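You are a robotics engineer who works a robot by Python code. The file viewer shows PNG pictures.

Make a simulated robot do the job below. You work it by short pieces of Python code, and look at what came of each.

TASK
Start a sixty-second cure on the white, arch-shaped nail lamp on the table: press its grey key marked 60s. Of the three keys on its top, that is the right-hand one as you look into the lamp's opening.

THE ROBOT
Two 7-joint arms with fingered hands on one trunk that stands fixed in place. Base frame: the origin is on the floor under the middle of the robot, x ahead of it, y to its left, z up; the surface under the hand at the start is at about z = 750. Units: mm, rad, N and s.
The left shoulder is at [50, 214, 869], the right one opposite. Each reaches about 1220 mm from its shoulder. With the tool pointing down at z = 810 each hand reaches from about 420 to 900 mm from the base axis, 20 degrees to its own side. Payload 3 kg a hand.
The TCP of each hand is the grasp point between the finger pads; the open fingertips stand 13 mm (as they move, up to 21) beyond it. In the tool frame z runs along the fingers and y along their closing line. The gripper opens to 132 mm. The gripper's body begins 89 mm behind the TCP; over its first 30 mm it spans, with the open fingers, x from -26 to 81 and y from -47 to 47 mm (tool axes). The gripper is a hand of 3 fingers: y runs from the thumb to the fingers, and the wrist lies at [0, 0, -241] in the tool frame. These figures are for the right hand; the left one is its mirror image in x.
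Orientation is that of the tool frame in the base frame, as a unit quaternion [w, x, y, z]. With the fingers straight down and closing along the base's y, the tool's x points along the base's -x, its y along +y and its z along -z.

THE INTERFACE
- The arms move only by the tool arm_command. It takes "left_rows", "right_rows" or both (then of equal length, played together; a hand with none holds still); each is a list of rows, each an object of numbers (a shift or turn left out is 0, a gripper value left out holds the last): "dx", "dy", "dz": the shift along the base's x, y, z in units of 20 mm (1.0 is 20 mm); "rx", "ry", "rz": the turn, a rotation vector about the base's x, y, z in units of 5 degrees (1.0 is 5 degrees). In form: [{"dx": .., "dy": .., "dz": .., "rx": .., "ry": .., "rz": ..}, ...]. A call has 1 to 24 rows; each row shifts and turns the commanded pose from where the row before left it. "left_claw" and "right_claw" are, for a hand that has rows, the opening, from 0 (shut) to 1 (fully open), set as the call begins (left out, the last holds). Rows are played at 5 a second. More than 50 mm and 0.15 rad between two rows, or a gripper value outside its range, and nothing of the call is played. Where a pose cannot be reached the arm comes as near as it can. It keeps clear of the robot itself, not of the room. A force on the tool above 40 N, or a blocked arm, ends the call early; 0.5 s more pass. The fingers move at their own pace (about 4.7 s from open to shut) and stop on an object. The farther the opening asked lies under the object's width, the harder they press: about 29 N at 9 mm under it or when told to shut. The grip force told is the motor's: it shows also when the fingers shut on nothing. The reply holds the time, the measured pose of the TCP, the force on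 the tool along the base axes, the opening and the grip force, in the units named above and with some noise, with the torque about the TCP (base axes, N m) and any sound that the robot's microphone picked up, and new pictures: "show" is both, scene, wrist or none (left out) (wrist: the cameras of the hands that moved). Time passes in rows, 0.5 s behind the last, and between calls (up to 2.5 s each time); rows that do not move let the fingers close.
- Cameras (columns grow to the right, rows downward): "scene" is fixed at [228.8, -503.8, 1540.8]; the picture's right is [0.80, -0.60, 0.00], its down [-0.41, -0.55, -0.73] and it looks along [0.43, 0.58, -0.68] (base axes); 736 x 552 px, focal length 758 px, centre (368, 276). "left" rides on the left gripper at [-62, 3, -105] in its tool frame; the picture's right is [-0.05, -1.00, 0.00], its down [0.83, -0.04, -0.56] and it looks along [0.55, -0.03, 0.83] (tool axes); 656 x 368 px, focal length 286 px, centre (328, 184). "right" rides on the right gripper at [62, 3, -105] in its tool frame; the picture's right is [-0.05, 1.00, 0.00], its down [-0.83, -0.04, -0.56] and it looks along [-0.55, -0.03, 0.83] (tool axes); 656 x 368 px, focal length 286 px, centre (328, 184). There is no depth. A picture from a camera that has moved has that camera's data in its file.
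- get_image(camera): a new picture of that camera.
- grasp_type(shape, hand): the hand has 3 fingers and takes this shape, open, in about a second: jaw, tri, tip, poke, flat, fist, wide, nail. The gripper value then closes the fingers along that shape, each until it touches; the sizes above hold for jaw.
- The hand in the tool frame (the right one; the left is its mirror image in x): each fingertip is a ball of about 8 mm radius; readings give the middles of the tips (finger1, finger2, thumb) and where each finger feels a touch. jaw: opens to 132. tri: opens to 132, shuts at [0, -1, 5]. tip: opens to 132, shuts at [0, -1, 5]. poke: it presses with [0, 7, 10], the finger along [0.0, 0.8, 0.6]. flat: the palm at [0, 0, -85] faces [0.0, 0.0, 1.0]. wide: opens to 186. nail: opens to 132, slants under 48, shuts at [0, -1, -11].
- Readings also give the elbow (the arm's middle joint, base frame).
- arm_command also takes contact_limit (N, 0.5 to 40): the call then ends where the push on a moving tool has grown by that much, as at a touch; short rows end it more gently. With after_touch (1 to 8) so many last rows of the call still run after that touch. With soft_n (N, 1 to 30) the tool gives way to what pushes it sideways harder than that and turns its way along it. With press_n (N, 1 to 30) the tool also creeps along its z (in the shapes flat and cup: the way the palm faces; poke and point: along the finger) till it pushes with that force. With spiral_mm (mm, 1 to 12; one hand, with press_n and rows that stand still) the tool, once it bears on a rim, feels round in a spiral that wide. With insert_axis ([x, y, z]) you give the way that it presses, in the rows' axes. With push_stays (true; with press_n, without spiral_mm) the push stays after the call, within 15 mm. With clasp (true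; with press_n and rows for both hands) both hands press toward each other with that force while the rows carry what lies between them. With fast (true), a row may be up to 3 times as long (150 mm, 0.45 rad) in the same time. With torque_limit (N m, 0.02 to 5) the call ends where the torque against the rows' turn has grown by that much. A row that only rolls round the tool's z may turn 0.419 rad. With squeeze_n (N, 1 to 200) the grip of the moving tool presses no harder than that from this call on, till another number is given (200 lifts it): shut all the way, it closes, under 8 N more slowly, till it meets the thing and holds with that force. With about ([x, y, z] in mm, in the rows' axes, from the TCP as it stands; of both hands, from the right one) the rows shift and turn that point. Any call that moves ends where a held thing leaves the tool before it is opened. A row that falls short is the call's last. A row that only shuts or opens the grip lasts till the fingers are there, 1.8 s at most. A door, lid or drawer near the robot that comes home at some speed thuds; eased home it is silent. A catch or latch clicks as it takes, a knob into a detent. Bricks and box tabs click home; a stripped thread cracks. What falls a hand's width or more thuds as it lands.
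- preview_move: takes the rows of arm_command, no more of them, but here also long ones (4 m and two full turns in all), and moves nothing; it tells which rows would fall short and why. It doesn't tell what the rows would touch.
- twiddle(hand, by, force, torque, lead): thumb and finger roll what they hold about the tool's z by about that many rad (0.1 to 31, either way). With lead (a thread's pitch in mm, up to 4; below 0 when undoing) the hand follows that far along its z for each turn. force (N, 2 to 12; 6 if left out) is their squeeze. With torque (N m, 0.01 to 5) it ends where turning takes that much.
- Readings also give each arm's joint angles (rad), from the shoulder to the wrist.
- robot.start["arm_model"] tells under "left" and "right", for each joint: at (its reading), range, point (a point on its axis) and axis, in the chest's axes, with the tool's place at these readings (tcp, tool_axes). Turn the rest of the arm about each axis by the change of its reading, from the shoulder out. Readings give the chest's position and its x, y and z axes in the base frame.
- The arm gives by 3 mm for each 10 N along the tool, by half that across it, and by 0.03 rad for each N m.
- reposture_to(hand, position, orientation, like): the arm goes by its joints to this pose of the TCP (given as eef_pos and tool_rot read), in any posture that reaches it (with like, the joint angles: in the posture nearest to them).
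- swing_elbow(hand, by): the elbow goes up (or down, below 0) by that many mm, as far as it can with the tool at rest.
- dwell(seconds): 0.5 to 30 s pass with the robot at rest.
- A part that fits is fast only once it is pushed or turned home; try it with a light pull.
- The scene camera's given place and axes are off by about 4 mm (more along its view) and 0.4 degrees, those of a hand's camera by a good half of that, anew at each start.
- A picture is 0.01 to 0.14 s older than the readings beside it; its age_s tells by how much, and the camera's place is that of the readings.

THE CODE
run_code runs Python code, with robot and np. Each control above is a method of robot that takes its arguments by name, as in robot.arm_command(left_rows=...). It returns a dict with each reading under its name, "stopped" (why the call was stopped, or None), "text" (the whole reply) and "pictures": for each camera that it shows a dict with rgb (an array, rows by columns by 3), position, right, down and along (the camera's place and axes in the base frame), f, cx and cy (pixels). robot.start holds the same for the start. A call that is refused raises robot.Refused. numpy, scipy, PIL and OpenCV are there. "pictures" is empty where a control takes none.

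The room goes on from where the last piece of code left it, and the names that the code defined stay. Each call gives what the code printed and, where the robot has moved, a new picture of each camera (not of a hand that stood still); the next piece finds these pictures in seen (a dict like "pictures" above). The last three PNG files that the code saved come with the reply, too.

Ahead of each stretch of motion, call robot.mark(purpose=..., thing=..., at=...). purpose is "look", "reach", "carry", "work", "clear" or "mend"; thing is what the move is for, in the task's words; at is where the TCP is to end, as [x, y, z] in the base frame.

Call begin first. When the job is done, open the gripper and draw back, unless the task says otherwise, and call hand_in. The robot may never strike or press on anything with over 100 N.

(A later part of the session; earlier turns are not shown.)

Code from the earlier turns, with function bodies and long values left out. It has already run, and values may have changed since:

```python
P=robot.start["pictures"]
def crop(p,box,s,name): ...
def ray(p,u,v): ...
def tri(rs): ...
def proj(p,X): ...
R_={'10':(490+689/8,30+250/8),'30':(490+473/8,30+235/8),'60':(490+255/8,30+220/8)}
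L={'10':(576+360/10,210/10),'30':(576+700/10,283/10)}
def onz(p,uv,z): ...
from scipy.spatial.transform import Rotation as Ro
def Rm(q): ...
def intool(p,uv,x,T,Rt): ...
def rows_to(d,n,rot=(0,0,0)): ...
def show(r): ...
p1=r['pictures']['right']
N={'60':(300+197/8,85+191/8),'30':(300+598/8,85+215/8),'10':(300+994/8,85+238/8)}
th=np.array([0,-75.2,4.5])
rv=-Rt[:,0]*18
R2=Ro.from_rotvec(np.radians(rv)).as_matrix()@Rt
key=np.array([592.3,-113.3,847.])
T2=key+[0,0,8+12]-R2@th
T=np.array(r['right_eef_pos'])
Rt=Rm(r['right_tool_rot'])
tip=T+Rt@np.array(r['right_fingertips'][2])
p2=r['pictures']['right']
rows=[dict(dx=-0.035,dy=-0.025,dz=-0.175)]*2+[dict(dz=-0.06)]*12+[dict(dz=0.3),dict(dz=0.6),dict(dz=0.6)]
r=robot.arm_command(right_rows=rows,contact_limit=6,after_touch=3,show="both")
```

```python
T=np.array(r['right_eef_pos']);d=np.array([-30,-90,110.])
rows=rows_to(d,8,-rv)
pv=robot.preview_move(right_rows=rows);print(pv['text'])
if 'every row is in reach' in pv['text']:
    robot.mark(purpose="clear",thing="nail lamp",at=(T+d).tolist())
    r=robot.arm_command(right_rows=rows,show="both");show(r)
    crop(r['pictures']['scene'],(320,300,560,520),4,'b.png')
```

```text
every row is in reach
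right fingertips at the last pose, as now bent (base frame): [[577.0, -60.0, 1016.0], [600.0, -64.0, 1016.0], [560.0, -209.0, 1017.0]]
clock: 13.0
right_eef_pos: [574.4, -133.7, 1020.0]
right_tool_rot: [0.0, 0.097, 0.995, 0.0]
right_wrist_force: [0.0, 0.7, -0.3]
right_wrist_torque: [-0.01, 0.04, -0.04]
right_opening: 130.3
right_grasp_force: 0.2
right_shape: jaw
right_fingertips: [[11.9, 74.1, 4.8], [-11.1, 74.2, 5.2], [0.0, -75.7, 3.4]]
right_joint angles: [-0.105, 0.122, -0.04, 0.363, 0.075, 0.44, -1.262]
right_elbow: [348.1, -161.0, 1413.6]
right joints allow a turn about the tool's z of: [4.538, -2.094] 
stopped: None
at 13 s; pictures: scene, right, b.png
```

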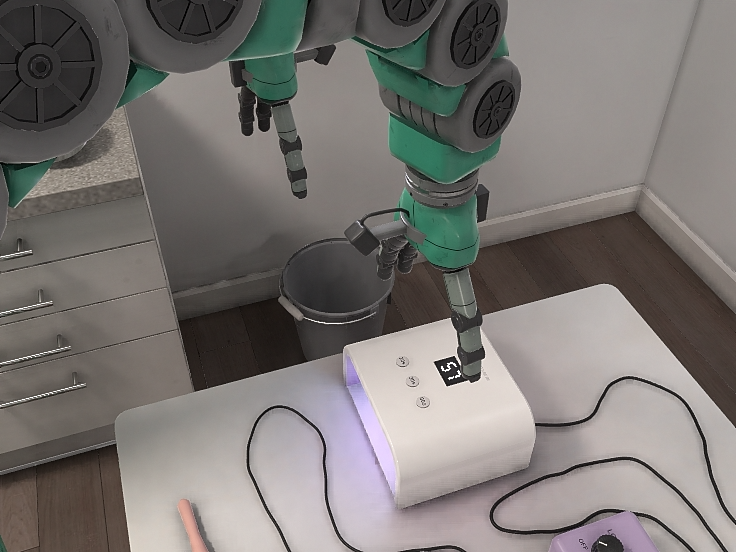

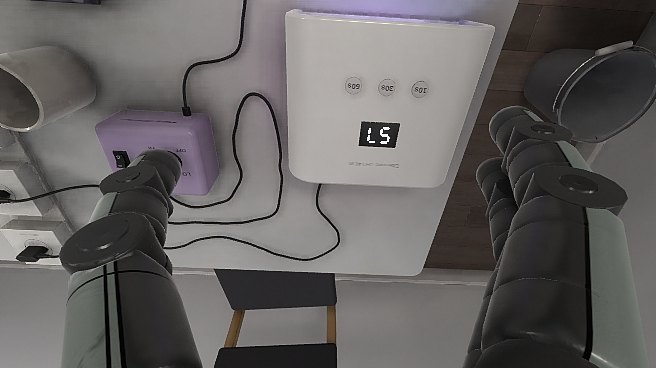

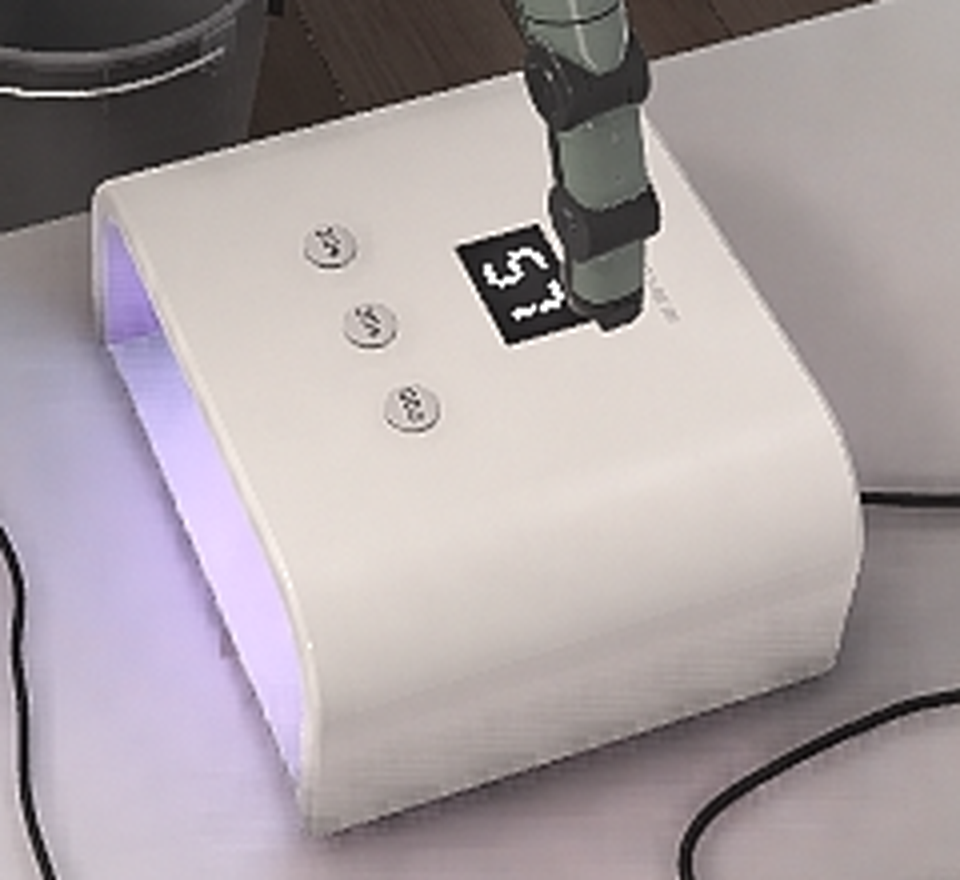

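Request:
hand_in()

```text
Handed in.
```

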